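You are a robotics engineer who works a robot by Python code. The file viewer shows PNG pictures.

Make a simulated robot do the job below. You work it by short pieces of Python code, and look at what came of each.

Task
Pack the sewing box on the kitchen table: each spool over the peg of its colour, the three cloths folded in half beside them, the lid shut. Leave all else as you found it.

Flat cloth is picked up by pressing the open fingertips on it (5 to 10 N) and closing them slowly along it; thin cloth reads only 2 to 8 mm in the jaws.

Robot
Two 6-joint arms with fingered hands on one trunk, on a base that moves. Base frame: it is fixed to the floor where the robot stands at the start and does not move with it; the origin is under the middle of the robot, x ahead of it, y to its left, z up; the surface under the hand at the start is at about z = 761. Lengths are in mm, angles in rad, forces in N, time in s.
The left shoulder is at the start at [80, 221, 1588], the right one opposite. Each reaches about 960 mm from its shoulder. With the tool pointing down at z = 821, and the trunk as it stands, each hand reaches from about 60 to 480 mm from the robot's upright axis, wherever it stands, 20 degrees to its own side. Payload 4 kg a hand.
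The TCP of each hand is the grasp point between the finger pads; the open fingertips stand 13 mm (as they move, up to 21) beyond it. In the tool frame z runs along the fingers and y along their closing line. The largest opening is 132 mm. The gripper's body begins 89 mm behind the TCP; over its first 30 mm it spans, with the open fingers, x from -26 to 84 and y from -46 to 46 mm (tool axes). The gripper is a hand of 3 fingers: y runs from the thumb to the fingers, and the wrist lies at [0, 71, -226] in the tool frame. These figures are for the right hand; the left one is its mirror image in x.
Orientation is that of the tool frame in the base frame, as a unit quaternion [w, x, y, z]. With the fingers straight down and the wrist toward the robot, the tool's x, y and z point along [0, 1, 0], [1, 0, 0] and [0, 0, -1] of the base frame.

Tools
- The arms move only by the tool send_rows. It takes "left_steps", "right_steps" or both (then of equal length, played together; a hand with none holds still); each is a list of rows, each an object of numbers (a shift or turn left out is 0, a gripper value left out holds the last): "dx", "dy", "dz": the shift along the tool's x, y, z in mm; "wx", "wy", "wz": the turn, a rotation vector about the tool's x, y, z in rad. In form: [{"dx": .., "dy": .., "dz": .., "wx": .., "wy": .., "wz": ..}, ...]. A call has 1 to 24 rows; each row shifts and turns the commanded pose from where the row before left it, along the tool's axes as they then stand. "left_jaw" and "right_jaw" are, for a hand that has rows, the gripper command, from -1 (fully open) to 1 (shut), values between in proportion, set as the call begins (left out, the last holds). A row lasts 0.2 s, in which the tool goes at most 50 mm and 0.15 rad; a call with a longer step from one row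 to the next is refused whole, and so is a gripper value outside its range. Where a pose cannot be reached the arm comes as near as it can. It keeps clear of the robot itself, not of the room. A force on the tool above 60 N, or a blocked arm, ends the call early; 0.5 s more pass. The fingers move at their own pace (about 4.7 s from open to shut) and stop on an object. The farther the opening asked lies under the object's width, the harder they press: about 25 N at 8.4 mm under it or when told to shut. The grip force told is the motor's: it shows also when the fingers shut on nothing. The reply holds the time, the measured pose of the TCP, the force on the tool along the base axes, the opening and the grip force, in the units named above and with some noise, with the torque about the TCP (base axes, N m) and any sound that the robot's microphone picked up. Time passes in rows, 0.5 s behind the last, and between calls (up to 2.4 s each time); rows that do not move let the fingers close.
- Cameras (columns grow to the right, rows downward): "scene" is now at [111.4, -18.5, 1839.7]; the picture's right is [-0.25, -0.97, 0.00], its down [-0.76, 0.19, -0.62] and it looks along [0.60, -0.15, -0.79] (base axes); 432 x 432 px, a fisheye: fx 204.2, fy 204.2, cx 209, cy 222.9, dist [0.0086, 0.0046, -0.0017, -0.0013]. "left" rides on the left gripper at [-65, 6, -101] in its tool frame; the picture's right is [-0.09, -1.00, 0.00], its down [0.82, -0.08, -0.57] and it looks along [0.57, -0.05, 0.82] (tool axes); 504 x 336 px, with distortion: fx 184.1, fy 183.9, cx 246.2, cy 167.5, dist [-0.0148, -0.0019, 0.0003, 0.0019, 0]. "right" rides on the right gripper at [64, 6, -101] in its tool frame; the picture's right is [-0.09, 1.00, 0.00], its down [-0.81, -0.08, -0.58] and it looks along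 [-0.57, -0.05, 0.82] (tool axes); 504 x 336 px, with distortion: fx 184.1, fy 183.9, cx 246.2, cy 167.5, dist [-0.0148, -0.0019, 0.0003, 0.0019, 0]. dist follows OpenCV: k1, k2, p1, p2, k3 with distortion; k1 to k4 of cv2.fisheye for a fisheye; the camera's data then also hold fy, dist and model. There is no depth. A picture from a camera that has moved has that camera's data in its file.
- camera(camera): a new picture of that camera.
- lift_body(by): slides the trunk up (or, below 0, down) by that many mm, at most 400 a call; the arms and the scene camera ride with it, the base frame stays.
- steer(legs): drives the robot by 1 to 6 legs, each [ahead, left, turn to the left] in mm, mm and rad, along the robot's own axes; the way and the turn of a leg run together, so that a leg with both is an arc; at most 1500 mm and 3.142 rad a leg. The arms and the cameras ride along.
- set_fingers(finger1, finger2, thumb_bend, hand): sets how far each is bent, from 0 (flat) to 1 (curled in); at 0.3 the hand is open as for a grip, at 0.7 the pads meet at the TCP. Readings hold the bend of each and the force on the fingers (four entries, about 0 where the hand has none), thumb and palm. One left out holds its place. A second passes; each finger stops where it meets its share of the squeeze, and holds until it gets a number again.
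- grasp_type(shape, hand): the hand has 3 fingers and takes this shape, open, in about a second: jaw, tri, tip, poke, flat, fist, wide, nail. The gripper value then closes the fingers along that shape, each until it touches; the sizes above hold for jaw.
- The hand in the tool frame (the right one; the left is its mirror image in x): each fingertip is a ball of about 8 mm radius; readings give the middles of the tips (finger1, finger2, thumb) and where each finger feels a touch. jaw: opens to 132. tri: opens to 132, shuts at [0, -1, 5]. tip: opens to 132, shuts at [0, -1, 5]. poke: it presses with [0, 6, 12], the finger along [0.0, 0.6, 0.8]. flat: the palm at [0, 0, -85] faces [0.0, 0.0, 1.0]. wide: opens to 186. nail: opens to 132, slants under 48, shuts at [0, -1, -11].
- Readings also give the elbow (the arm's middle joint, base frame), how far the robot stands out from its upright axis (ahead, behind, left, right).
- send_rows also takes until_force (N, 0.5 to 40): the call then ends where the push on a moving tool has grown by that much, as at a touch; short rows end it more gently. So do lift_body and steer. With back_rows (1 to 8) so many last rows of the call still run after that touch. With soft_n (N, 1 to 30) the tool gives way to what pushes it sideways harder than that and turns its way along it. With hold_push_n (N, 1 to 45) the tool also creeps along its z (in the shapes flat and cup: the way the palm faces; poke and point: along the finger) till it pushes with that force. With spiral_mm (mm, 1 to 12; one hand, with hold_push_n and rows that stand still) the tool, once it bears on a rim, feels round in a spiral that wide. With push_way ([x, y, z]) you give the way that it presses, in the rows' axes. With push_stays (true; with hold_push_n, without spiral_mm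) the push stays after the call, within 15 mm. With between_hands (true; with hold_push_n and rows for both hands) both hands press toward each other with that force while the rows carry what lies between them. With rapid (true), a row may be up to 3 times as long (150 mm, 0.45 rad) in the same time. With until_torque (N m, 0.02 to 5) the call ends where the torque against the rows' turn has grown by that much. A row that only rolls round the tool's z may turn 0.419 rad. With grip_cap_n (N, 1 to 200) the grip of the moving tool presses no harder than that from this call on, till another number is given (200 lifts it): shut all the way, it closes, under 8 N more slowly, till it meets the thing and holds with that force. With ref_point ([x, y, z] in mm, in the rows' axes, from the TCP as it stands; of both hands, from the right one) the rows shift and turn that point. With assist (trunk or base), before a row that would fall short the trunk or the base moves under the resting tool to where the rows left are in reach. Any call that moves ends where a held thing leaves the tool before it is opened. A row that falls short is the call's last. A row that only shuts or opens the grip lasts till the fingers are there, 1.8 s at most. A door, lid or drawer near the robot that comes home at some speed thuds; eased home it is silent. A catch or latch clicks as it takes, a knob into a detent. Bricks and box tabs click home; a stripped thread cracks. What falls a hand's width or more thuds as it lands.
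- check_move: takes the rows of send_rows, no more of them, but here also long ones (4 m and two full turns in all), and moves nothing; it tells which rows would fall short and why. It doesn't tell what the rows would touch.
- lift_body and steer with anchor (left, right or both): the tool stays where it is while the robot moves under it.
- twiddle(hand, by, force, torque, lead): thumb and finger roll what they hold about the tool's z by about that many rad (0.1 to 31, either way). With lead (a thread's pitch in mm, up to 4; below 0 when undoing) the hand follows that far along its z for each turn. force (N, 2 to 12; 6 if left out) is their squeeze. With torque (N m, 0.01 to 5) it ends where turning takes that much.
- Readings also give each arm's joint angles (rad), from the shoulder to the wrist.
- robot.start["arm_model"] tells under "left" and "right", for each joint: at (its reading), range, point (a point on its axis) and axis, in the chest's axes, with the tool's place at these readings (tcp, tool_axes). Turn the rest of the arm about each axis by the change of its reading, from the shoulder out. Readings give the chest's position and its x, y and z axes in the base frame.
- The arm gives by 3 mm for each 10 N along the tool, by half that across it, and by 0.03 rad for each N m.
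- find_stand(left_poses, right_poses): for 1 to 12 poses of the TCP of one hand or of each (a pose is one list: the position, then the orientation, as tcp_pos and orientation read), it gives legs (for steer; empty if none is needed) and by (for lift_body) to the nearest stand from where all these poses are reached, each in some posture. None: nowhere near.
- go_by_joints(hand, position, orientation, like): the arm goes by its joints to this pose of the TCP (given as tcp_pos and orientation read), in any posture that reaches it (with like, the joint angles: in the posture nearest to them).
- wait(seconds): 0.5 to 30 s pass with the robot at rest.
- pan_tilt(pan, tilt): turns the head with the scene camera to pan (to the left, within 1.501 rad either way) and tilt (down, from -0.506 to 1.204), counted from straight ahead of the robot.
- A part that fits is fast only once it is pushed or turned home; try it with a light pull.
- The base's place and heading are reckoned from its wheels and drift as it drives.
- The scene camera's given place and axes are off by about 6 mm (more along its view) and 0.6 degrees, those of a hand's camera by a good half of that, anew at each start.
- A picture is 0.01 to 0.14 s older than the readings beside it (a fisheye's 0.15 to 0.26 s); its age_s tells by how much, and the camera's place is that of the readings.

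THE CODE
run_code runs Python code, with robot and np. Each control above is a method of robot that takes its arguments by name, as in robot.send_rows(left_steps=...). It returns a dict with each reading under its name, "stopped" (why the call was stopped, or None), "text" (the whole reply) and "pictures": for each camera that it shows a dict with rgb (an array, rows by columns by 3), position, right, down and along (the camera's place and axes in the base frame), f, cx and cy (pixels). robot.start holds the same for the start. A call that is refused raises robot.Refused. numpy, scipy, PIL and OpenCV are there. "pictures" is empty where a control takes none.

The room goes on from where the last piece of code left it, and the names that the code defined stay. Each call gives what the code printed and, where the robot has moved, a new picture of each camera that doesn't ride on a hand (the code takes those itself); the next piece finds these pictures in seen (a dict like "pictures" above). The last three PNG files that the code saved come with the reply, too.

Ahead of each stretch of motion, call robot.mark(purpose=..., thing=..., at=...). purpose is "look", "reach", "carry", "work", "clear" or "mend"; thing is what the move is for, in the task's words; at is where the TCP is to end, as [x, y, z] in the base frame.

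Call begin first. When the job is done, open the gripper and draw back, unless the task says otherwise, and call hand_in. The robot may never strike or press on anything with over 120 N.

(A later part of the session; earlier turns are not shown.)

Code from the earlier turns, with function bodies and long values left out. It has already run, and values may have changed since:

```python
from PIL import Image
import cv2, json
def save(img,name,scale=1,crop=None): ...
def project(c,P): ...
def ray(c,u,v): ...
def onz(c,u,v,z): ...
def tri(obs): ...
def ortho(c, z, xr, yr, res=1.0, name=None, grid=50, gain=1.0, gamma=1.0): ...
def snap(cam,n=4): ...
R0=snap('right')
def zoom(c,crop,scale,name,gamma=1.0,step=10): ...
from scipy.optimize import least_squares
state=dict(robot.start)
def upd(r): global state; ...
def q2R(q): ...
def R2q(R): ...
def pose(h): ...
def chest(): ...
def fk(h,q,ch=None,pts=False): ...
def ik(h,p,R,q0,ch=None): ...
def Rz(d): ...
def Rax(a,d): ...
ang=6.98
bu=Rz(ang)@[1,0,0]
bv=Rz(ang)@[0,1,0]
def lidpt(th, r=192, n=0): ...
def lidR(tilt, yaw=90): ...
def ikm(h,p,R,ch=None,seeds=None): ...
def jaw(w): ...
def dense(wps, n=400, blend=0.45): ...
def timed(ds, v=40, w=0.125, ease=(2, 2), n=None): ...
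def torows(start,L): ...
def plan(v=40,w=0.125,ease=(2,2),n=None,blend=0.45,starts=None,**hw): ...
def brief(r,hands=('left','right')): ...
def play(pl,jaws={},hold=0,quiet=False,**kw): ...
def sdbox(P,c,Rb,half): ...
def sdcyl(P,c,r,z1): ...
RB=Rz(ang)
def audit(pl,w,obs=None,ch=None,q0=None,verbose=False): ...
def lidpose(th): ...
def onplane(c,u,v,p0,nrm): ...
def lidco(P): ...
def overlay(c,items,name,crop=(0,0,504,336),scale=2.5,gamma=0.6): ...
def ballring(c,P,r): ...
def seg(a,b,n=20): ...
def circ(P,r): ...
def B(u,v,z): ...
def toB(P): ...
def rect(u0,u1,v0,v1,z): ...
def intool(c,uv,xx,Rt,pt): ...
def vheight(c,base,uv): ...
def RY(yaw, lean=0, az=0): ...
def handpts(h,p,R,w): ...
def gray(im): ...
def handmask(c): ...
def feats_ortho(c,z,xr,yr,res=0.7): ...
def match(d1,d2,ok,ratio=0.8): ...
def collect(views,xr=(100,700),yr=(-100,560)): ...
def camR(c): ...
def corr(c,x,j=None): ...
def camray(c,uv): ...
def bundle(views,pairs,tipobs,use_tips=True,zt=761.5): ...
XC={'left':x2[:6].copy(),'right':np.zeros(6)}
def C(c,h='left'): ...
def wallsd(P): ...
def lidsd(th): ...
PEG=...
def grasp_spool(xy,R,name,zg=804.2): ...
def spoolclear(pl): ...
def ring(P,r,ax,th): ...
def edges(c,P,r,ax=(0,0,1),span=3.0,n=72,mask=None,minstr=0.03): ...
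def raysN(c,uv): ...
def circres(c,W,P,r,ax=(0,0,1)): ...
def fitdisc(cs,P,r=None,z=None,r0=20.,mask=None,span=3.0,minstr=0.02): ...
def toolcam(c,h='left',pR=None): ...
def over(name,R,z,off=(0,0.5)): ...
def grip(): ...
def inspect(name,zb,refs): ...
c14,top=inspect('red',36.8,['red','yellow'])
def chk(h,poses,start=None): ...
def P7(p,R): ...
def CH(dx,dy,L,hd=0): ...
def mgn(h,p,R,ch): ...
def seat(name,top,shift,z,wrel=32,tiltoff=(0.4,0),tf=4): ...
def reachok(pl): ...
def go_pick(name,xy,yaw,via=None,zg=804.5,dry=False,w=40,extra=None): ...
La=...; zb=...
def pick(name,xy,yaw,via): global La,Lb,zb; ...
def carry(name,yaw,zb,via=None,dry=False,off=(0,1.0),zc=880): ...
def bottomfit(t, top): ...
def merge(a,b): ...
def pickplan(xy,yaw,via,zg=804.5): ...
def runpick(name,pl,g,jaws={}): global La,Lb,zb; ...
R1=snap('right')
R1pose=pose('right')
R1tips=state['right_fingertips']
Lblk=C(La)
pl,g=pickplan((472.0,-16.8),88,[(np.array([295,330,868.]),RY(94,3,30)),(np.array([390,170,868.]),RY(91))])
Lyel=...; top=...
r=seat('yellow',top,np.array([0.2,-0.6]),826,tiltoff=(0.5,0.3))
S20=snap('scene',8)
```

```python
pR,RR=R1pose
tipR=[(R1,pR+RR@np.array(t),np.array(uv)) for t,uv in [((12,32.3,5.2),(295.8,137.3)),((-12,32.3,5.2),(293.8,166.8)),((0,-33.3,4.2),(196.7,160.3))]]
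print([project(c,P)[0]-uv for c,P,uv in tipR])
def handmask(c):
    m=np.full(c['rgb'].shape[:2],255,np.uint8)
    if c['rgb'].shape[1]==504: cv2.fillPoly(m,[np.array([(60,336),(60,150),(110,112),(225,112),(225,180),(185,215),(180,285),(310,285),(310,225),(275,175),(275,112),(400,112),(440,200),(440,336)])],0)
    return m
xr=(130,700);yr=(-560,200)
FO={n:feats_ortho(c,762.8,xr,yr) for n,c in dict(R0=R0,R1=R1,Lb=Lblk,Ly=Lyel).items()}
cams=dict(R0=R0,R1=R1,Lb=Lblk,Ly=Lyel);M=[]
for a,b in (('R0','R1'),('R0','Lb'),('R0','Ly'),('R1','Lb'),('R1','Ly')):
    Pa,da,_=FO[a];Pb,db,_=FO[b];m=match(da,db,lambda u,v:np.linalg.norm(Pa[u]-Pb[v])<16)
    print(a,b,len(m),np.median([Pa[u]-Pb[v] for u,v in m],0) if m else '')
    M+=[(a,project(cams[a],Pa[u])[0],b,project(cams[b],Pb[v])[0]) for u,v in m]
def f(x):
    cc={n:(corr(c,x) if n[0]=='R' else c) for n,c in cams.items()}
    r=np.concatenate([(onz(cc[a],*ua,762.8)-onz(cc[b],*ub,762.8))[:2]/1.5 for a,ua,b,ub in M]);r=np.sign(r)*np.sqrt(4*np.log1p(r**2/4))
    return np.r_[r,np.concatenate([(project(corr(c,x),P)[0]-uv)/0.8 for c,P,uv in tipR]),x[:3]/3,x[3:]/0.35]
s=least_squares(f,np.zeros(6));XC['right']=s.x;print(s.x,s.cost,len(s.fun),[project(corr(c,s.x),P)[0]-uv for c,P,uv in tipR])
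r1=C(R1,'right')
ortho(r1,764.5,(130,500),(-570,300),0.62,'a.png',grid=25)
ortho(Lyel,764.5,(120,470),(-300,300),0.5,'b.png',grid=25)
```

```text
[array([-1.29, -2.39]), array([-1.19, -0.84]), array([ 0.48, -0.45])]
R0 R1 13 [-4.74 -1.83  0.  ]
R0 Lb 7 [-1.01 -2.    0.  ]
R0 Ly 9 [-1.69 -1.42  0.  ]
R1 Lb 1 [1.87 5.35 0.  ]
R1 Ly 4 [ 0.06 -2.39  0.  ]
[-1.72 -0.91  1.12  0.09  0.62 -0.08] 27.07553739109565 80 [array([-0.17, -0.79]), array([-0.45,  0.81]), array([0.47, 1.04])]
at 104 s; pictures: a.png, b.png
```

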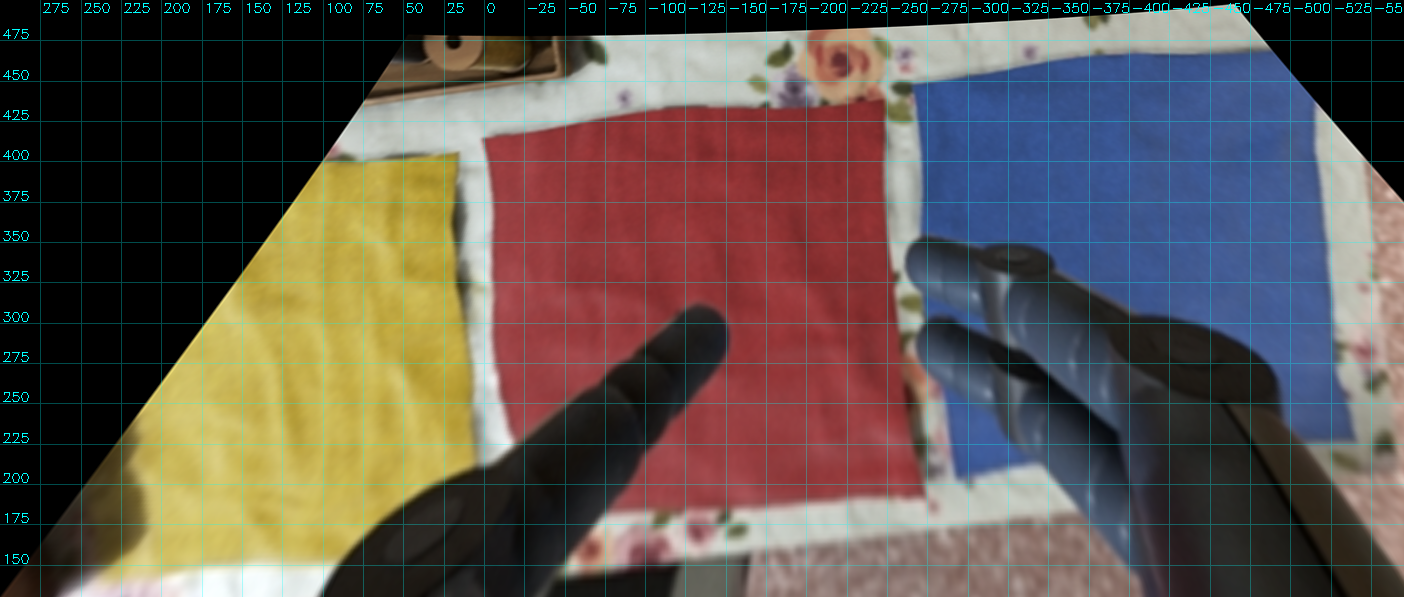

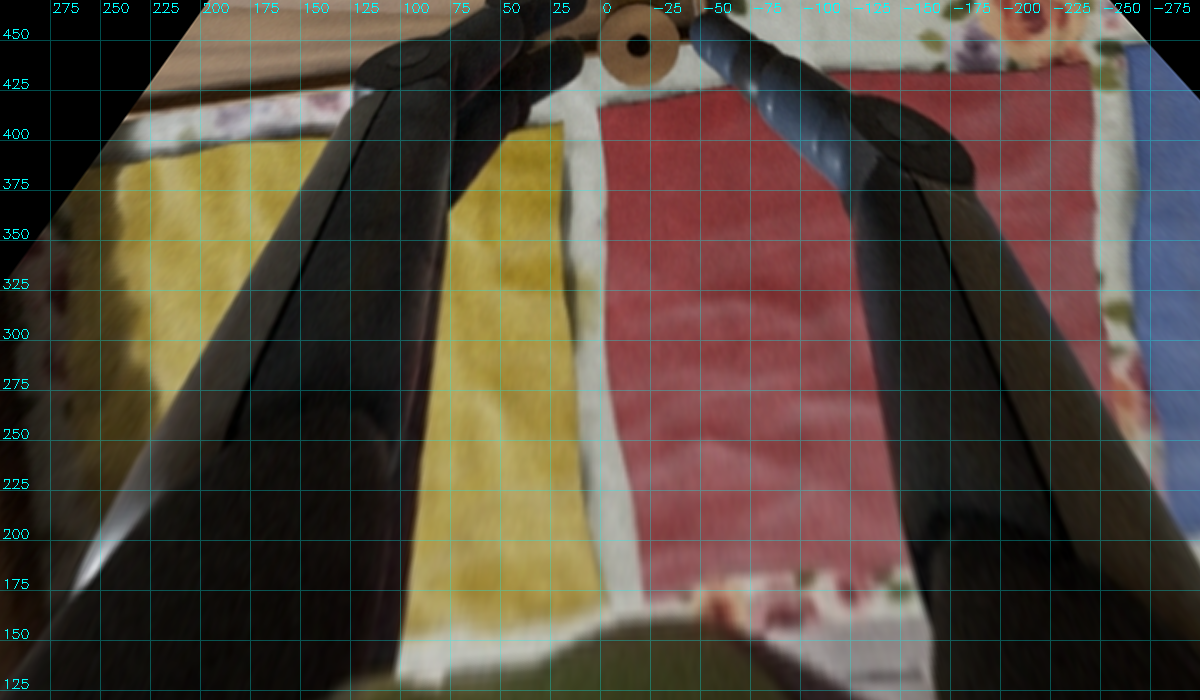

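```python
CL={'yellow':np.array([(383.3,269.4),(407,18),(163,-4),(141,245)]),'red':np.array([(416,0),(438,-247),(193,-272),(171,-22)]),'blue':np.array([(447,-266),(468,-515),(225,-540),(202,-292)])}
def aik(h,p,R,st):
    dx,dy,hd,L=st;s=1 if h=='left' else -1;H=Rz(hd)
    w=H.T@(p+R@np.array([0,71,-226.])-[dx,dy,0])-[79.5,s*221,1587.8-L];d=H.T@(R@np.array([0,-0.6387,0.7694]))
    az=np.arctan2(w[1],w[0]);r=np.hypot(w[0],w[1]);D=np.hypot(r,w[2]);a,b=376.8,344.1
    if D>a+b-1: return -(D-a-b+1)/100,None,az
    al=np.arccos(np.clip((a*a+D*D-b*b)/(2*a*D),-1,1));up=np.arctan2(r,-w[2])-al
    e=np.array([a*np.sin(up),-a*np.cos(up)]);fa=np.arctan2(w[2]-e[1],r-e[0])+np.radians(6.3)
    f=np.array([np.cos(fa)*np.cos(az),np.cos(fa)*np.sin(az),np.sin(fa)])
    pitch=np.arccos(f@d);el=np.array([79.5+e[0]*np.cos(az),s*221+e[0]*np.sin(az)])
    m=min(2.007-pitch,(a+b-D)/100+0.05,pitch-0.25,1.8675-abs(az))
    em=max((s*el[1]-172)/100,(el[0]-np.interp(s*el[1],[0,90,150,175],[90,30,0,-30]))/100)
    # roll of the last joint
    n=np.cross(f,d);n/=np.linalg.norm(n);xt=H.T@R[:,0];roll=np.arccos(np.clip(n@xt,-1,1))
    return min(m,em+0.05,3.0-roll),el,az
print(aik('left',*pose('left'),(0,0,0,0)),aik('right',*pose('right'),(0,0,0,0)))
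def ends(name,along,half=97):
    c=CL[name];m=c.mean(0)
    a=(c[0]+c[1]-c[2]-c[3]) if along=='x' else (c[1]+c[2]-c[0]-c[3]);a=a/np.linalg.norm(a)
    return m-a*half,m+a*half,np.degrees(np.arctan2(a[1],a[0]))   # left hand, right hand, direction
def pickposes(name,along,lyaw):
    l,r,d=ends(name,along);o=[]
    for z in(777,875): o+=[('left',np.r_[l,z],RY(d+lyaw)),('right',np.r_[r,z],RY(d-90))]
    return o
def boxposes(lyaw):
    return [(h,B(u,v,z),RY(ang+y)) for h,u,y in(('left',-48,lyaw),('right',146,-90)) for v,z in((-30,875),(40,865),(122,785),(122,865))]
def score(ps,st): return min(aik(h,p,R,st)[0] for h,p,R in ps)
import itertools
stands=list(itertools.product((0,-40,-80),(-100,-50,0,50,100,130),(-30,-20,-10,0,10,20,30,40),(0,40,80,120,160,200,240)))
SC={}
for key,ps in [(('box',y),boxposes(y)) for y in(-90,90)]+[((n,al,y),pickposes(n,al,y)) for n in CL for al in 'xy' for y in(-90,90)]:
    SC[key]=np.array([score(ps,st) for st in stands])
def top_(sc,k=5): return [(stands[i],round(float(sc[i]),2)) for i in np.argsort(-sc)[:k]]
for y in(-90,90):
    print('box',y,top_(SC['box',y]))
    for n in CL:
        for al in 'xy': print('  box+',n,al,top_(np.minimum(SC['box',y],SC[n,al,y]),4))
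```

```text
(np.float64(0.15276912792036113), array([ 58.47, 151.76]), np.float64(1.275904359835295)) (np.float64(0.3402513386061299), array([  64.07, -218.32]), np.float64(-0.1717809305855025))
box -90 [((0, 130, 40, 40), 0.21), ((-80, 130, 40, 80), 0.19), ((-40, 100, 40, 80), 0.18), ((-40, 50, 40, 120), 0.15), ((0, 100, 40, 80), 0.15)]
  box+ yellow x [((-40, 130, 40, 40), 0.04), ((0, 100, 40, 40), 0.01), ((0, 130, 40, 40), -0.01), ((-80, 100, 40, 80), -0.01)]
  box+ yellow y [((0, 130, 40, 40), 0.21), ((-40, 100, 40, 80), 0.18), ((0, 100, 40, 80), 0.15), ((-40, 50, 40, 120), 0.14)]
  box+ red x [((-80, 0, 40, 160), -0.13), ((-40, 0, 40, 120), -0.14), ((-80, 50, 30, 160), -0.15), ((0, 50, 30, 120), -0.15)]
  box+ red y [((-40, 0, 40, 160), 0.14), ((0, -50, 40, 200), 0.11), ((0, 100, 30, 80), 0.1), ((-80, 50, 40, 160), 0.1)]
  box+ blue x [((0, -100, 30, 240), -0.43), ((0, -100, 40, 240), -0.51), ((-40, -100, 30, 240), -0.59), ((0, -100, 30, 200), -0.62)]
  box+ blue y [((0, -50, 30, 240), -0.03), ((-80, -50, 40, 240), -0.06), ((-40, 0, 30, 240), -0.07), ((0, 0, 20, 240), -0.09)]
box 90 [((-40, 130, 40, 80), 0.3), ((0, 130, 40, 40), 0.3), ((0, 130, 40, 80), 0.27), ((-40, 100, 40, 80), 0.26), ((0, 130, 30, 80), 0.26)]
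  box+ yellow x [((0, 130, 30, 80), 0.26), ((-80, 130, 40, 80), 0.25), ((-80, 130, 40, 120), 0.25), ((-80, 130, 30, 120), 0.22)]
  box+ yellow y [((0, 130, 40, 0), -0.07), ((0, 130, 40, 40), -0.08), ((-40, 100, 40, 40), -0.08), ((0, 130, 30, 40), -0.08)]
  box+ red x [((0, 50, 40, 80), 0.05), ((0, 50, 30, 120), 0.04), ((0, 100, 30, 80), 0.03), ((0, 0, 40, 120), 0.02)]
  box+ red y [((0, 130, 20, 120), 0.06), ((0, 100, 30, 120), 0.02), ((0, 100, 20, 120), 0.0), ((-40, 130, 20, 160), -0.02)]
  box+ blue x [((-40, -50, 40, 160), -0.34), ((-80, -50, 40, 200), -0.35), ((-40, 0, 20, 200), -0.35), ((-80, 0, 20, 240), -0.36)]
  box+ blue y [((0, -100, 40, 200), -0.27), ((0, -100, 40, 240), -0.29), ((-40, -100, 40, 240), -0.32), ((0, -50, 30, 240), -0.32)]
at 104 s; pictures: none, as the robot has not moved
```

```python
print('table corner',onz(c14,412,66,762))
def show(ps,st):
    return ' '.join('%5.2f'%aik(h,p,R,st)[0] for h,p,R in ps)
for st in [(0,100,0,180),(0,70,15,150),(0,30,25,150),(0,0,30,150),(0,0,35,130),(0,0,40,130),(-40,50,40,120),(-40,0,40,160),(-50,50,30,160),(-80,50,30,180)]:
    print(st)
    print('   box-90',show(boxposes(-90),st),[tuple(aik(h,p,R,st)[1].round().astype(int).tolist()) for h,p,R in boxposes(-90)[:4]])
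    print('   box+90',show(boxposes(90)[:4],st))
    for n in CL: print('   %-6s'%n,' | '.join(al+str(y)+' '+show(pickposes(n,al,y),st) for al,y in(('y',-90),('x',90),('y',90))))
```

```text
table corner [ 76.24 473.92 762.  ]
(0, 100, 0, 180)
   box-90 -0.19  0.03  0.32  0.31  0.65  0.76 -0.19  0.27 [(-6, 272), (-53, 257), (-69, 199), (-72, 198)]
   box+90  0.28 -0.08  0.03 -0.17
   yellow y-90  0.76  0.77  0.70  0.63 | x90  0.55  0.71  0.43  0.48 | y90 -0.20  0.77 -0.46  0.63
   red    y-90  0.61 -0.27  0.38 -0.28 | x90  0.12  0.21  0.07 -0.01 | y90  0.09 -0.27 -0.14 -0.28
   blue   y-90 -0.53  0.68 -0.06  0.45 | x90 -0.72 -0.01 -0.27 -0.26 | y90 -0.87  0.68 -0.43  0.45
(0, 70, 15, 150)
   box-90 -0.04  0.14  0.52  0.35  0.72  0.76 -0.11  0.39 [(35, 254), (3, 253), (-7, 228), (-12, 228)]
   box+90  0.28  0.12  0.13 -0.06
   yellow y-90  0.58  0.84  0.45  0.70 | x90  0.76  0.84  0.76  0.61 | y90 -0.16  0.84 -0.44  0.70
   red    y-90  0.57 -0.40  0.54 -0.55 | x90  0.34  0.27  0.24  0.04 | y90  0.14 -0.40 -0.12 -0.55
   blue   y-90 -0.71  0.38 -0.22  0.38 | x90 -0.88  0.00 -0.40 -0.26 | y90 -1.15  0.38 -0.69  0.38
(0, 30, 25, 150)
   box-90  0.05  0.22  0.57  0.39  0.74  0.70 -0.07  0.43 [(57, 238), (39, 239), (41, 227), (38, 227)]
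   box+90  0.18  0.06  0.11 -0.08
   yellow y-90  0.25  0.79  0.18  0.58 | x90  0.82  0.74  0.60  0.66 | y90 -0.18  0.79 -0.47  0.58
   red    y-90  0.53 -0.28  0.53 -0.44 | x90  0.44  0.29  0.38  0.07 | y90  0.09 -0.28 -0.18 -0.44
   blue   y-90 -0.54  0.14 -0.03  0.14 | x90 -0.68 -0.04 -0.19 -0.30 | y90 -1.07  0.14 -0.59  0.14
(0, 0, 30, 150)
   box-90  0.12  0.28  0.62  0.44  0.70  0.66 -0.12  0.37 [(69, 228), (60, 230), (70, 223), (68, 223)]
   box+90  0.13  0.02  0.10 -0.09
   yellow y-90  0.04  0.72  0.00  0.51 | x90  0.70  0.75  0.48  0.69 | y90 -0.19  0.72 -0.47  0.51
   red    y-90  0.54 -0.22  0.54 -0.30 | x90  0.45  0.10  0.45  0.01 | y90  0.05 -0.22 -0.22 -0.30
   blue   y-90 -0.38  0.03 -0.12  0.03 | x90 -0.50 -0.05 -0.31 -0.31 | y90 -0.95  0.03 -0.48  0.03
(0, 0, 35, 130)
   box-90  0.18  0.33  0.66  0.48  0.72  0.67 -0.08  0.44 [(84, 218), (77, 222), (93, 217), (87, 219)]
   box+90  0.18  0.08  0.17 -0.02
   yellow y-90  0.02  0.74 -0.02  0.54 | x90  0.71  0.67  0.49  0.69 | y90 -0.12  0.74 -0.41  0.54
   red    y-90  0.50  0.14  0.50  0.14 | x90  0.40  0.11  0.40 -0.02 | y90  0.13  0.14 -0.17  0.14
   blue   y-90 -0.54 -0.10 -0.01 -0.10 | x90 -0.66 -0.01 -0.13 -0.28 | y90 -1.14 -0.10 -0.65 -0.10
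(0, 0, 40, 130)
   box-90  0.19  0.34  0.66  0.48  0.72  0.66  0.14  0.61 [(97, 204), (95, 211), (113, 209), (106, 212)]
   box+90  0.18  0.09  0.20 -0.00
   yellow y-90 -0.02  0.72 -0.04  0.52 | x90  0.68  0.64  0.46  0.65 | y90 -0.11  0.72 -0.40  0.52
   red    y-90  0.46 -0.08  0.46 -0.08 | x90  0.36  0.17  0.36  0.05 | y90  0.15 -0.08 -0.16 -0.08
   blue   y-90 -0.58 -0.22 -0.05 -0.22 | x90 -0.69 -0.02 -0.16 -0.30 | y90 -1.21 -0.22 -0.72 -0.22
(-40, 50, 40, 120)
   box-90  0.15  0.28  0.59  0.41  0.72  0.79  0.25  0.73 [(124, 168), (121, 186), (135, 191), (126, 196)]
   box+90  0.30  0.22  0.31  0.11
   yellow y-90  0.21  0.72  0.14  0.85 | x90  0.78  0.45  0.55  0.43 | y90 -0.02  0.72 -0.33  0.85
   red    y-90  0.43  0.04  0.43  0.04 | x90  0.35  0.21  0.35 -0.02 | y90 -0.19  0.04 -0.00  0.04
   blue   y-90 -1.16 -0.15 -0.66 -0.15 | x90 -1.27  0.09 -0.77 -0.21 | y90 -1.81 -0.15 -1.34 -0.15
(-40, 0, 40, 160)
   box-90  0.14  0.27  0.58  0.40  0.69  0.69  0.17  0.61 [(128, 176), (129, 189), (143, 196), (142, 196)]
   box+90  0.14  0.07  0.17 -0.02
   yellow y-90 -0.03  0.82 -0.05  0.61 | x90  0.59  0.60  0.36  0.59 | y90 -0.17  0.82 -0.46  0.61
   red    y-90  0.52  0.18  0.52  0.18 | x90  0.43  0.23  0.43  0.00 | y90  0.11  0.18 -0.20  0.18
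   blue   y-90 -0.59 -0.12 -0.11 -0.12 | x90 -0.69 -0.06 -0.21 -0.33 | y90 -1.29 -0.12 -0.85 -0.12
(-50, 50, 30, 160)
   box-90  0.03  0.16  0.48  0.31  0.66  0.77  0.13  0.57 [(113, 190), (103, 206), (102, 213), (102, 213)]
   box+90  0.22  0.12  0.19  0.00
   yellow y-90  0.25  0.79  0.17  0.75 | x90  0.73  0.76  0.51  0.55 | y90 -0.18  0.79 -0.46  0.75
   red    y-90  0.54  0.12  0.54  0.04 | x90  0.46  0.20  0.46 -0.02 | y90  0.18  0.12 -0.14  0.04
   blue   y-90 -0.89  0.12 -0.42  0.12 | x90 -1.01 -0.02 -0.55 -0.28 | y90 -1.51  0.12 -1.07  0.12
(-80, 50, 30, 180)
   box-90  0.01  0.13  0.44  0.26  0.62  0.75  0.10  0.51 [(138, 170), (130, 189), (128, 203), (132, 202)]
   box+90  0.19  0.10  0.17 -0.01
   yellow y-90  0.20  0.77  0.14  0.66 | x90  0.66  0.70  0.43  0.47 | y90 -0.21  0.77 -0.50  0.66
   red    y-90  0.59  0.11  0.59  0.09 | x90  0.51  0.17  0.51 -0.05 | y90  0.18  0.11 -0.16  0.09
   blue   y-90 -0.92  0.18 -0.48  0.18 | x90 -1.03 -0.03 -0.60 -0.29 | y90 -1.59  0.18 -1.18  0.18
at 104 s; pictures: none, as the robot has not moved
```

```python
def boxposes2():
    o=[]
    for v,z,ll,lr in((-30,875,6,0),(40,865,10,0),(85,810,12,3),(116,785,11,5),(112,865,14,5)):
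        o+=[('left',B(-48,v,z),RY(ang+90,ll,ang+80)),('right',B(146,v,z),RY(ang-90,lr,ang+90))]
    return o
def pickposes2(name):
    l,r,d=ends(name,'x');o=[]
    o+=[('left',np.r_[l,777],RY(d+90)),('right',np.r_[r,777],RY(d-90))]
    o+=[('left',np.r_[l+[0,30],870],RY(d+90,5,0)),('right',np.r_[r+[0,30],870],RY(d-90,5,0))]
    return o
def legclear(st):
    dx,dy,hd,L=st;t=np.linspace(0,1,30)[:,None];P=np.r_[np.array([290,233,0])*t+np.array([-290,233,0])*(1-t),np.array([290,233,0])*t+np.array([290,-233,0])*(1-t)]
    P=P@Rz(hd).T+[dx,dy,0];return sdbox(P,np.array([76,474,0])+bu*60-bv*60,RB,np.array([40,40,1000])).min()
stands=[s for s in itertools.product((0,-20,-40,-60),(0,20,40,60,80,100,120),(0,7,15,22,30,37),(110,130,150,170,190,210)) if legclear(s)>25]
A=np.array([[score(boxposes2(),st),score(pickposes2('yellow'),st),score(pickposes2('red'),st),score(pickposes2('blue'),st)] for st in stands])
for i in np.argsort(-A[:,:3].min(1))[:14]: print(stands[i],A[i],round(legclear(stands[i])))
for st in[(0,100,0,170),(-20,100,7,170),(-20,80,15,150)]:
    print(st,round(legclear(st)),show(boxposes2(),st),'|',show(pickposes2('red'),st))
    for dy in(-60,-20,20): s2=(st[0],dy,st[2],st[3]);print('   blue',s2,show(pickposes2('blue'),s2))
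```

```text
(-60, 40, 37, 130) [ 0.17  0.55  0.15 -1.2 ] 47
(-60, 60, 37, 110) [ 0.16  0.55  0.15 -1.46] 35
(-40, 40, 37, 130) [ 0.2   0.53  0.15 -1.12] 31
(-60, 20, 37, 150) [ 0.15  0.46  0.16 -0.95] 59
(-40, 20, 37, 150) [ 0.13  0.47  0.13 -0.86] 43
(-40, 20, 37, 130) [ 0.13  0.52  0.13 -0.97] 43
(-40, 40, 37, 110) [ 0.13  0.58  0.19 -1.23] 31
(-60, 40, 37, 150) [ 0.16  0.5   0.11 -1.1 ] 47
(-60, 60, 37, 130) [ 0.23  0.55  0.11 -1.35] 35
(-40, 40, 37, 150) [ 0.15  0.52  0.1  -1.01] 31
(0, 100, 7, 170) [ 0.1   0.63  0.12 -0.9 ] 29
(-60, 20, 37, 170) [ 0.1   0.41  0.11 -0.85] 59
(-60, 40, 30, 170) [ 0.1   0.49  0.12 -0.92] 25
(-60, 0, 37, 170) [ 0.08  0.37  0.16 -0.7 ] 71
(0, 100, 0, 170) 44  0.36  0.68  0.13  0.71 -0.12  0.21 -0.23 -0.14 -0.21  0.37 |  0.12  0.23  0.07  0.14
   blue (0, -60, 0, 170)  0.14  0.09  0.07 -0.03
   blue (0, -20, 0, 170)  0.14  0.06  0.05 -0.09
   blue (0, 20, 0, 170) -0.12  0.03  0.03 -0.13
(-20, 100, 7, 170) 26  0.33  0.66  0.24  0.80  0.30  0.32  0.21 -0.03  0.13  0.48 |  0.25  0.21  0.19  0.12
   blue (-20, -60, 7, 170)  0.27  0.08  0.17 -0.06
   blue (-20, -20, 7, 170)  0.07  0.04  0.15 -0.11
   blue (-20, 20, 7, 170) -0.30  0.02  0.13 -0.15
(-20, 80, 15, 150) 11  0.33  0.70  0.25  0.81  0.32  0.33  0.32 -0.03  0.16  0.51 |  0.38  0.25  0.29  0.17
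   blue (-20, -60, 15, 150)  0.12  0.08  0.25 -0.06
   blue (-20, -20, 15, 150) -0.24  0.05  0.22 -0.11
   blue (-20, 20, 15, 150) -0.54  0.03  0.21 -0.15
at 104 s; pictures: none, as the robot has not moved
```

```python
p,R=pose('left')
lY,rY,dY=ends('yellow','x');print(lY,rY,dY)
hl=np.array([200,135,850.])
a=plan(left=[(np.r_[p[:2]+[2,0],866],RY(87)),(np.array([290,335,868.]),RY(92,7,30)),(np.array([275,215,865.]),RY(95,3,0)),(hl,RY(95))],v=40,w=0.12,ease=(2,3),blend=0.35)
hr_after=np.array([380,125,850.]);hr=Rz(-7)@(hr_after-[0,100,0])
b=plan(right=[(hr,RY(-92))],n=len(a[1]['left']))
pl=merge(a,b);audit(pl,{'left':lambda i:32 if i<1 else 50,'right':50});print(reachok(pl))
for t in np.linspace(0,1,5): print([round(aik('left',hl,RY(95),st)[0],2) for st in((0,100*t,7*t,0),(0,100,7,170*t))],round(aik('right',hr_after,RY(-85),(0,100,7,170*t))[0],2))
```

```text
[177.01 122.89] [370.14 141.31] 5.450339930208296
left rows 13 margin 0.06 err 0.0 dq 0.15 end q [-0.13 -0.59  0.    1.72  0.78 -1.11  1.43] {'lid': (25, 0, 25), 'walls': (9, 0, 0)}
right rows 13 margin 0.36 err 0.0 dq 0.06 end q [-0.41 -0.07  0.    1.35  0.73 -1.06  1.72] {'spools': (55, 12, 0)}
left hand would fall short: row 9, 10, 11, 12, 13 (row 9: the arm would meet the robot's body; short by 27.0 mm and 0.017 rad; another posture of the arm reaches the last pose; with assist the robot looks for a place from which the rows are in reach)
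left fingertips at the last pose, as now bent (base frame): [[209.0, 160.0, 845.0], [185.0, 158.0, 845.0], [201.0, 110.0, 846.0]]
right fingertips at the last pose, as now bent (base frame): [[392.0, -54.0, 845.0], [368.0, -53.0, 845.0], [382.0, 12.0, 846.0]]
False
[np.float64(0.78), np.float64(0.55)] 0.82
[np.float64(0.73), np.float64(0.64)] 0.84
[np.float64(0.65), np.float64(0.74)] 0.74
[np.float64(0.59), np.float64(0.76)] 0.64
[np.float64(0.55), np.float64(0.7)] 0.54
at 104 s; pictures: scene
```

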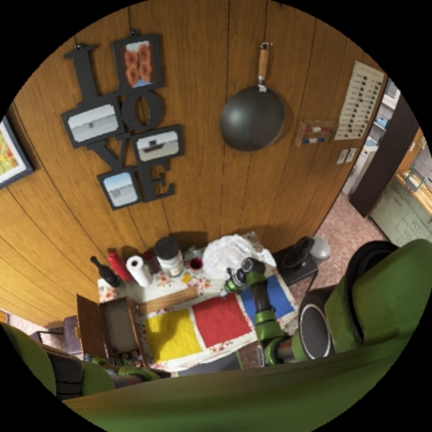

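```python
hl=np.array([305,245,862.])
a=plan(left=[(np.r_[p[:2]+[2,0],866],RY(87)),(np.array([290,335,868.]),RY(92,7,30)),(hl,RY(95,4,20))],v=40,w=0.12,ease=(2,3),blend=0.35)
b=plan(right=[(hr,RY(-92))],n=len(a[1]['left']))
pl=merge(a,b);audit(pl,{'left':lambda i:32 if i<1 else 50,'right':50})
for t in np.linspace(0,1,5): print([round(aik('left',hl,RY(95,4,20),st)[0],2) for st in((0,100*t,7*t,0),(0,100,7,170*t))])
if reachok(pl):
    robot.mark(purpose='reach',thing='yellow cloth',at=[177.,123.,777.])
    r=play(pl,jaws={'left':jaw(50)})
    L21=C(snap('left'));R21=C(snap('right'),'right');S21=snap('scene',6)
    zoom(L21,(0,0,504,336),2.6,'a.png',0.7,20);zoom(R21,(0,0,504,336),2.6,'b.png',0.8,20)
```

```text
left rows 10 margin 0.06 err 0.0 dq 0.14 end q [ 0.41 -0.35  0.    1.63  0.66 -1.49  1.1 ] {'lid': (24, 0, 25), 'walls': (8, 0, 0)}
right rows 10 margin 0.36 err 0.0 dq 0.08 end q [-0.41 -0.07  0.    1.35  0.73 -1.06  1.72] {'spools': (55, 9, 0)}
[np.float64(0.29), np.float64(0.71)]
[np.float64(0.3), np.float64(0.72)]
[np.float64(0.45), np.float64(0.63)]
[np.float64(0.59), np.float64(0.53)]
[np.float64(0.71), np.float64(0.43)]
t 106.9 stopped: None
  left p [304.1, 244.5, 862.3] F [-0.1, -0.3, 0.0] T [0.05, -0.01, 0.0] w 49.3 grip 0.1 ff [0.0, 0.0, 0.1, 0.0, 0.1, 0.0] q [0.41, -0.36, 0.0, 1.641, 0.66, -1.496, 1.094]
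  right p [380.2, -21.6, 849.6] F [-0.1, 0.2, 0.2] T [-0.04, -0.02, 0.0] w 50.5 grip 0.0 ff [0.0, 0.1, 0.0, 0.1, 0.0, 0.0] q [-0.412, -0.084, 0.0, 1.363, 0.721, -1.059, 1.724]
  TEXT: ["left joints allow a turn about the tool's z of: [4.363, -0.524]", "right joints allow a turn about the tool's z of: [0.873, -5.236]"]
  err left [-0.9 -0.5  0.3] [ 0.06  0.04 -0.18]
  err right [-0.01 -0.1  -0.4 ] [-0.23 -0.23 -0.06]
at 107 s; pictures: scene, a.png, b.png
```

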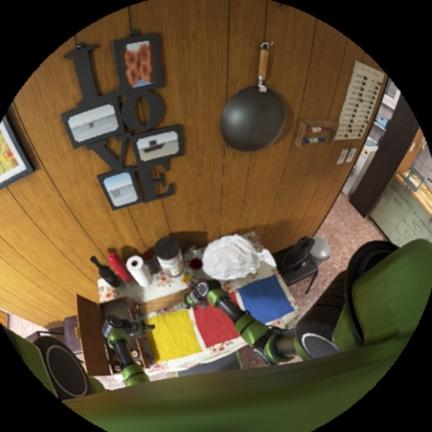

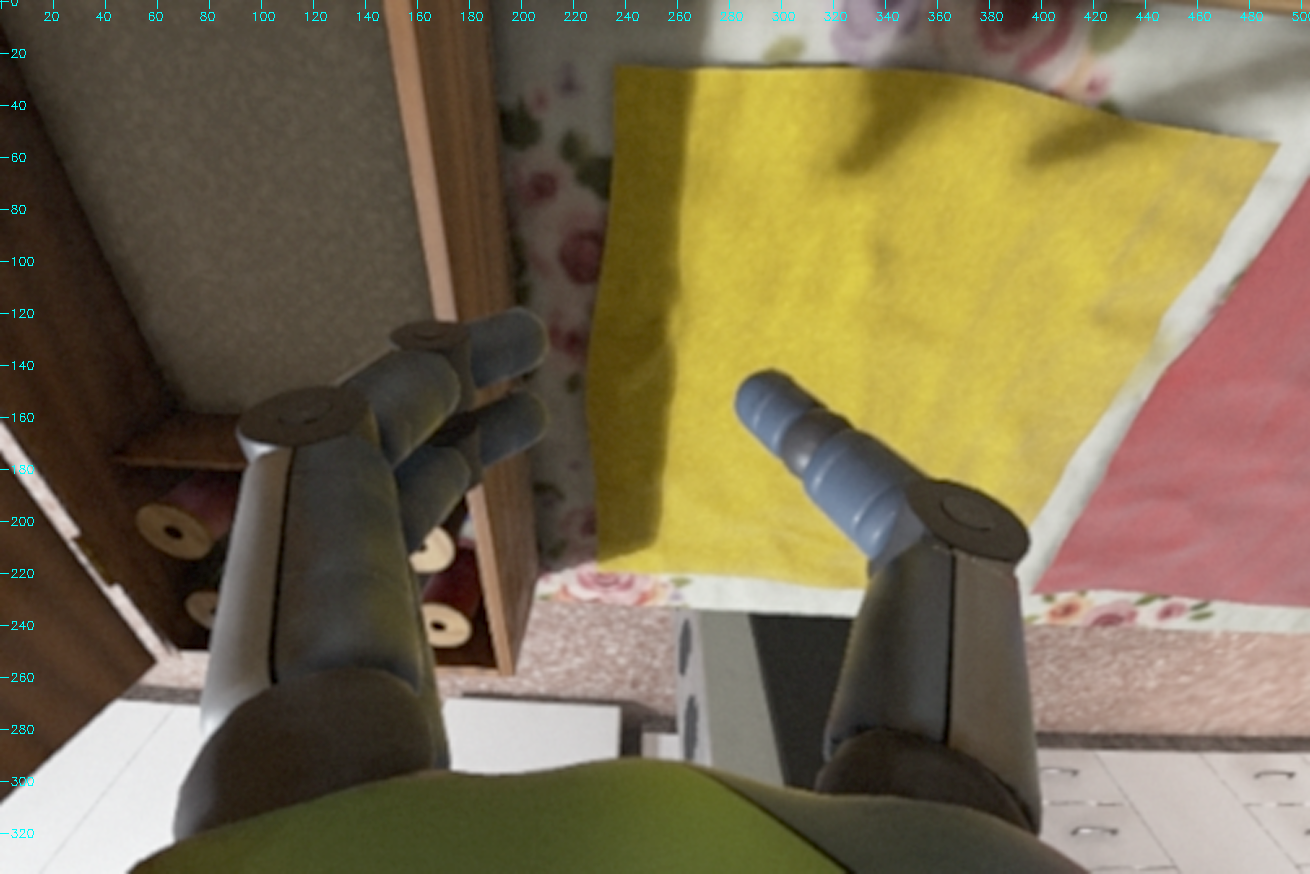

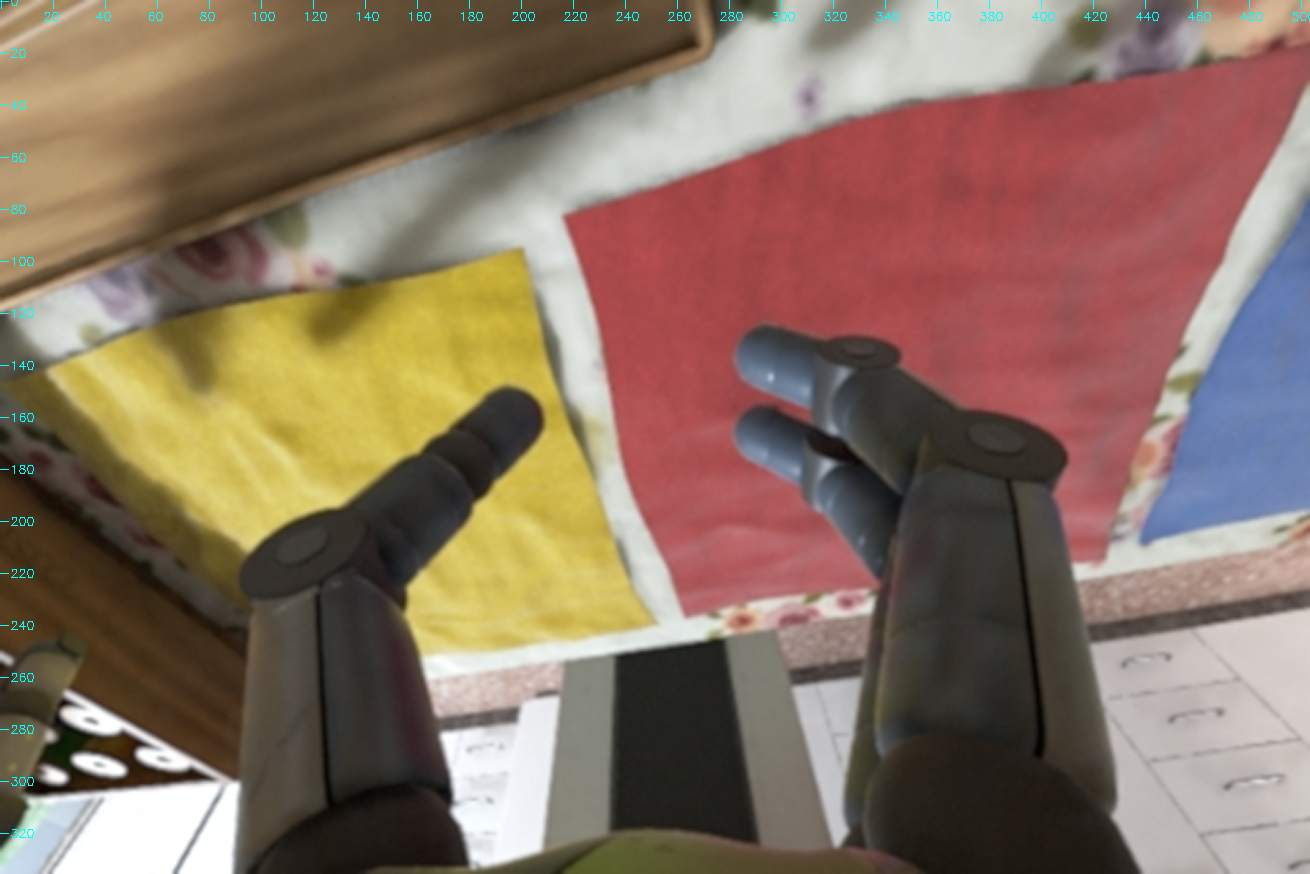

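```python
robot.mark(purpose='reach',thing='yellow cloth',at=[370.,141.,777.])
r=upd(robot.steer(legs=[[6,100,0.12]],anchor='left'));brief(r);print(state['robot x, y, heading'],state['chest position'])
```

```text
t 109.7 stopped: None
  left p [304.6, 242.3, 862.2] F [0.2, -0.3, -0.4] T [0.04, 0.04, 0.01] w 49.3 grip 0.0 ff [0.0, 0.0, 0.0, 0.0, 0.1, 0.0] q [-0.208, -0.333, 0.0, 1.621, 0.712, -1.197, 1.48]
  right p [380.7, 122.6, 850.1] F [-0.1, 0.6, -0.2] T [-0.1, 0.0, 0.0] w 50.5 grip 0.0 ff [0.0, 0.0, 0.0, 0.0, 0.0, 0.0] q [-0.412, -0.084, 0.0, 1.365, 0.721, -1.061, 1.724]
[1.7, 98.3, 0.121] [2.0, 98.2, 1587.4]
at 110 s; pictures: scene
```

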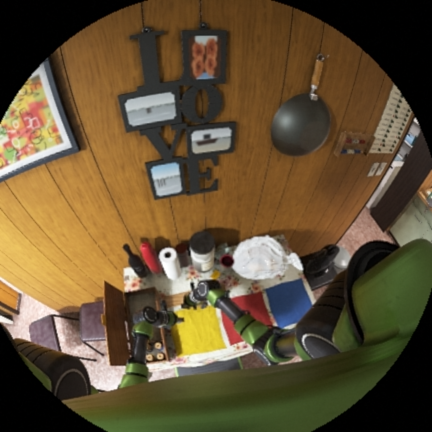

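```python
print(state['t'],state['robot x, y, heading'],state['chest position'],state['trunk travel left (down, up)'])
print(state['left_tcp_pos'],state['right_tcp_pos'])
S22=snap('scene',4);L22=C(snap('left',2));R22=C(snap('right',2),'right')
print('scene cam',S22['position'],'left cam',L22['position'],'right cam',R22['position'])
ortho(S22,764.5,(50,750),(-600,600),0.9,'a.png')
```

```text
109.7 [1.7, 98.3, 0.121] [2.0, 98.2, 1587.4] [-840.0, 0.0]
[304.6, 242.3, 862.2] [380.7, 122.6, 850.1]
scene cam [ 110.6   91.5 1839.9] left cam [360.5  248.99 971.75] right cam [445.63 123.52 950.86]
at 110 s; pictures: a.png
```

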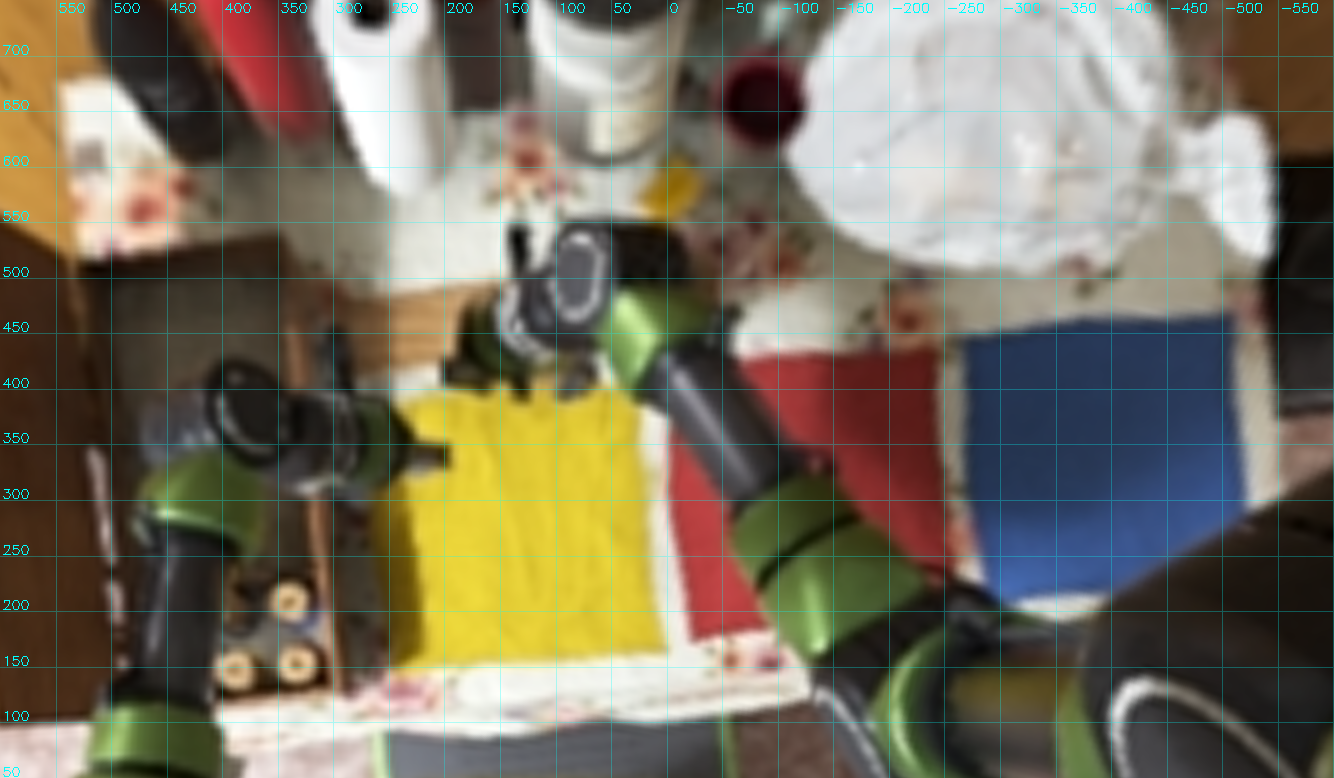

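```python
robot.mark(purpose='reach',thing='yellow cloth',at=[370.,141.,777.])
r=upd(robot.lift_body(by=-170,anchor='both'));brief(r);print(state['robot x, y, heading'],state['chest position'],state['left_elbow'],state['right_elbow'])
L23=C(snap('left'));R23=C(snap('right'),'right');S23=snap('scene',6)
a=ortho(L23,764.5,(110,430),(-30,330),0.5,None,grid=25,gamma=0.8);b=ortho(R23,764.5,(110,430),(-30,330),0.5,None,grid=25,gamma=0.8)
Image.fromarray(np.hstack([a,b])).save('a.png')
a=ortho(L21,764.5,(110,430),(-30,330),0.5,None,grid=25,gamma=0.8);b=ortho(R21,764.5,(110,430),(-30,330),0.5,None,grid=25,gamma=0.8)
Image.fromarray(np.hstack([a,b])).save('b.png')
def drift(c1,c2,xr=(110,520),yr=(-150,330),z=762.8):
    Pa,da,_=feats_ortho(c1,z,xr,yr,0.6);Pb,db,_=feats_ortho(c2,z,xr,yr,0.6)
    m=match(da,db,lambda u,v:np.linalg.norm(Pa[u]-Pb[v])<15)
    if len(m)<3: return len(m)
    D=np.array([Pb[v]-Pa[u] for u,v in m]);return len(m),np.median(D,0)[:2],np.median(np.abs(D-np.median(D,0)),0)[:2]
print('drift',drift(L21,L23),drift(R21,R23),drift(L23,R23))
```

```text
t 112.8 stopped: None
  left p [304.0, 242.6, 862.6] F [0.0, -0.1, 0.1] T [0.03, 0.01, 0.01] w 49.3 grip 0.1 ff [0.0, 0.0, 0.1, 0.1, 0.0, 0.1] q [-0.209, -0.401, 0.0, 2.175, 0.654, -1.574, 1.791]
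  right p [380.9, 123.1, 851.3] F [-0.4, 0.5, 0.0] T [-0.1, -0.07, 0.0] w 50.5 grip 0.0 ff [0.1, 0.0, 0.0, 0.0, 0.1, 0.1] q [-0.412, -0.152, 0.0, 1.937, 0.62, -1.459, 2.051]
[1.8, 98.4, 0.121] [1.6, 99.1, 1418.1] [-58.0, 337.0, 1058.0] [90.0, -121.0, 1042.0]
drift (92, array([0.68, 0.82]), array([0.42, 0.39])) (26, array([1.14, 1.95]), array([0.45, 0.51])) (7, array([ 2.97, -4.08]), array([0.52, 0.16]))
at 113 s; pictures: scene, a.png, b.png
```

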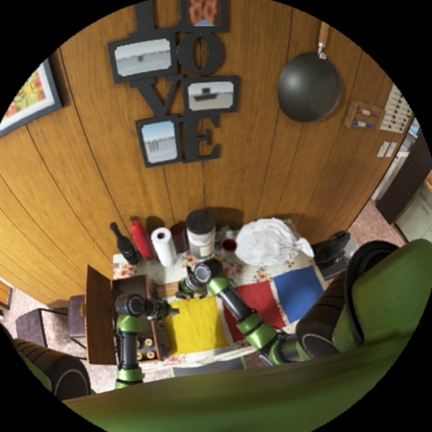

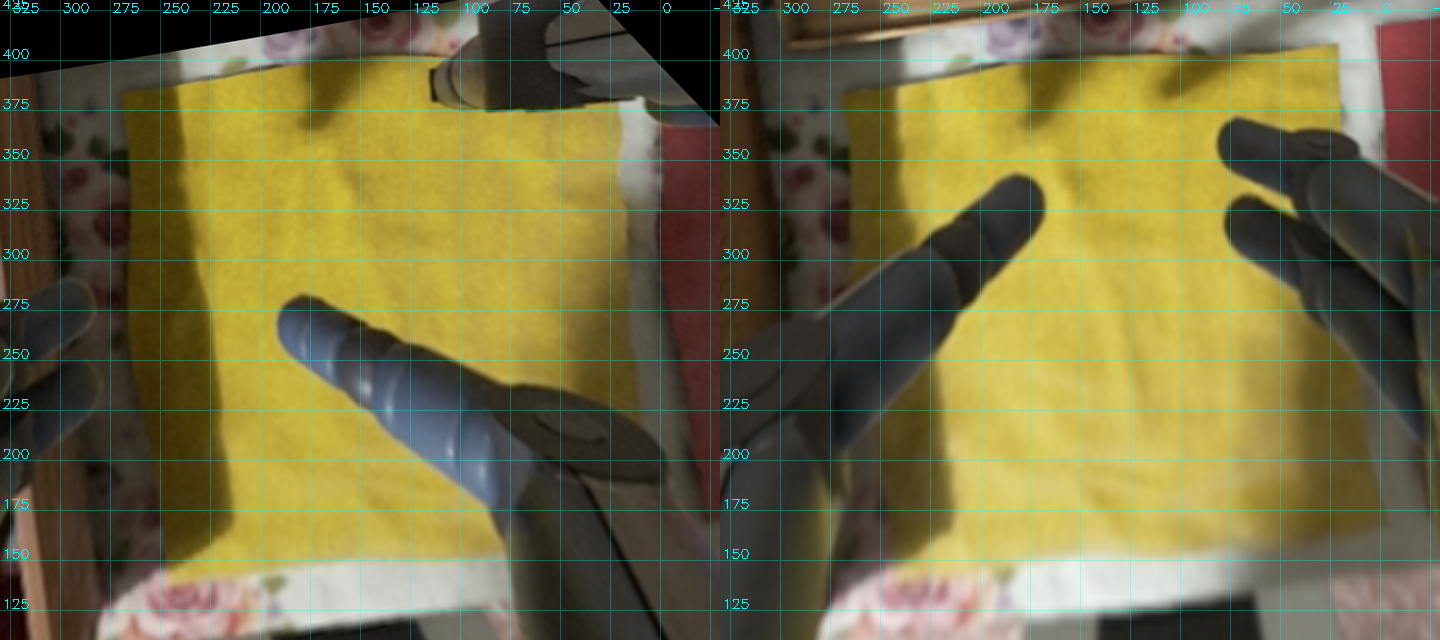

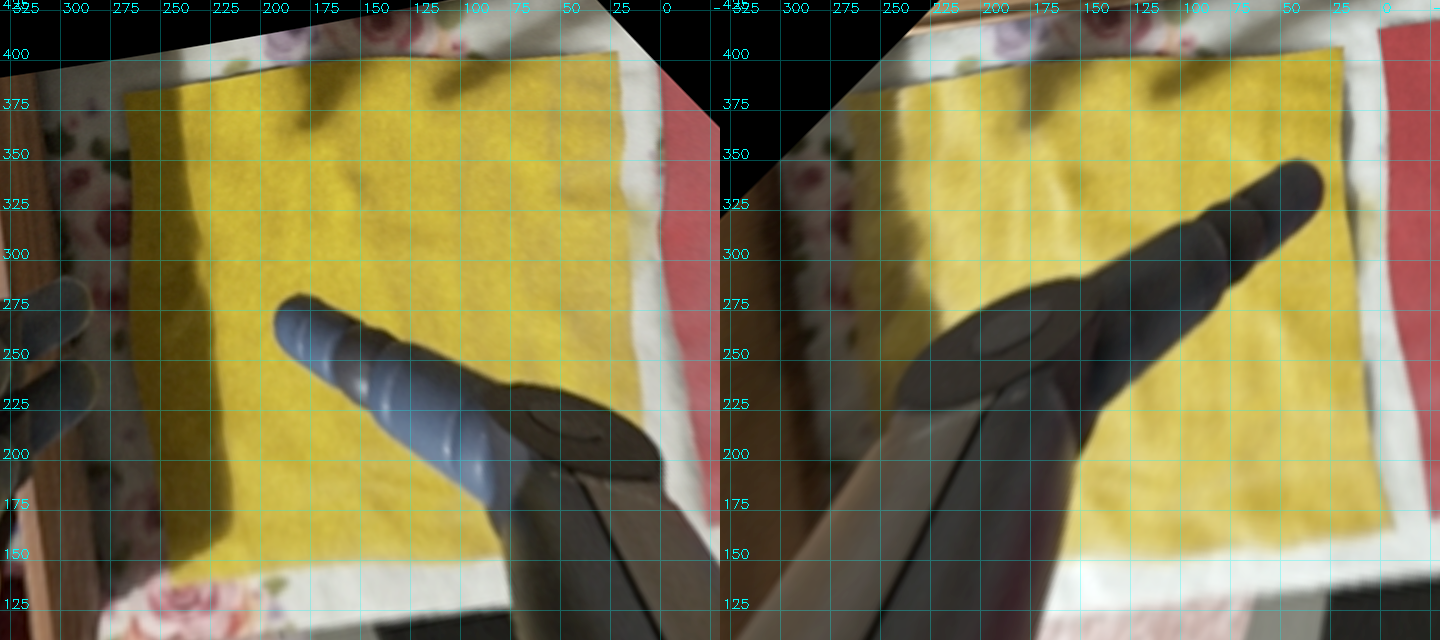

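```python
lY=np.array([176.,125.5]);rY=np.array([376.,145.]);dY=np.degrees(np.arctan2(*(rY-lY)[::-1]))
RL=RY(dY+90);RR=RY(dY-90)
pl_=np.r_[lY,783]+RL[:,1]*0.5;pr_=np.r_[rY,783]+RR[:,1]*0.5
a=plan(left=[(np.r_[lY+[8,8],830],RL),(pl_,RL)],v=36,ease=(2,3),blend=0.4)
b=plan(right=[(np.r_[rY,825],RR),(pr_,RR)],n=len(a[1]['left']),ease=(2,3),blend=0.4)
pl=merge(a,b);audit(pl,50)
def handgap(pl,w=50):
    T=pl[1];o=[]
    for (p1,R1_),(p2,R2_) in zip(T['left'],T['right']):
        P,r=handpts('left',p1,R1_,w);Q,s=handpts('right',p2,R2_,w)
        o.append(int((np.linalg.norm(P[:,None]-Q[None],axis=2)-r[:,None]-s[None]).min()))
    return o
print(handgap(pl))
if reachok(pl):
    robot.mark(purpose='reach',thing='yellow cloth',at=[float(x) for x in pl_])
    r=play(pl)
    L24=C(snap('left',2));R24=C(snap('right',2),'right')
    a=ortho(L24,764.5,(110,280),(-30,290),0.45,None,grid=25,gamma=0.8);b=ortho(R24,764.5,(260,430),(-30,290),0.45,None,grid=25,gamma=0.8)
    Image.fromarray(np.vstack([b,a])).save('a.png')
```

```text
left rows 9 margin 0.37 err 0.0 dq 0.15 end q [-0.96 -0.54  0.    2.02  0.49 -0.95  2.32] {'table': (9, 8, 0), 'walls': (36, 0, 0)}
right rows 9 margin 0.56 err 0.0 dq 0.04 end q [-0.47 -0.12  0.    1.7   0.63 -1.28  1.97] {'table': (9, 8, 0), 'spools': (22, 8, 2)}
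[40, 35, 25, 32, 45, 63, 74, 78, 81]
t 115.1 stopped: None
  left p [176.0, 126.9, 782.3] F [0.2, -0.7, 0.9] T [0.14, 0.04, 0.0] w 49.3 grip 0.0 ff [0.1, 0.0, 0.0, 0.1, 0.0, 0.1] q [-0.972, -0.546, 0.0, 2.025, 0.48, -0.942, 2.335]
  right p [375.3, 145.0, 782.0] F [-0.1, 0.6, 0.3] T [-0.12, -0.01, 0.02] w 50.5 grip 0.0 ff [0.0, 0.0, 0.1, 0.1, 0.0, 0.0] q [-0.475, -0.129, 0.0, 1.714, 0.628, -1.269, 1.977]
  TEXT: ["left joints allow a turn about the tool's z of: [1.571, -0.349]", "right joints allow a turn about the tool's z of: [0.698, -1.222]"]
  err left [ 0.05  0.9  -0.7 ] [ 0.23 -0.1  -0.3 ]
  err right [-0.75  0.5  -1.  ] [-0.22 -0.13 -0.3 ]
at 115 s; pictures: scene, a.png
```

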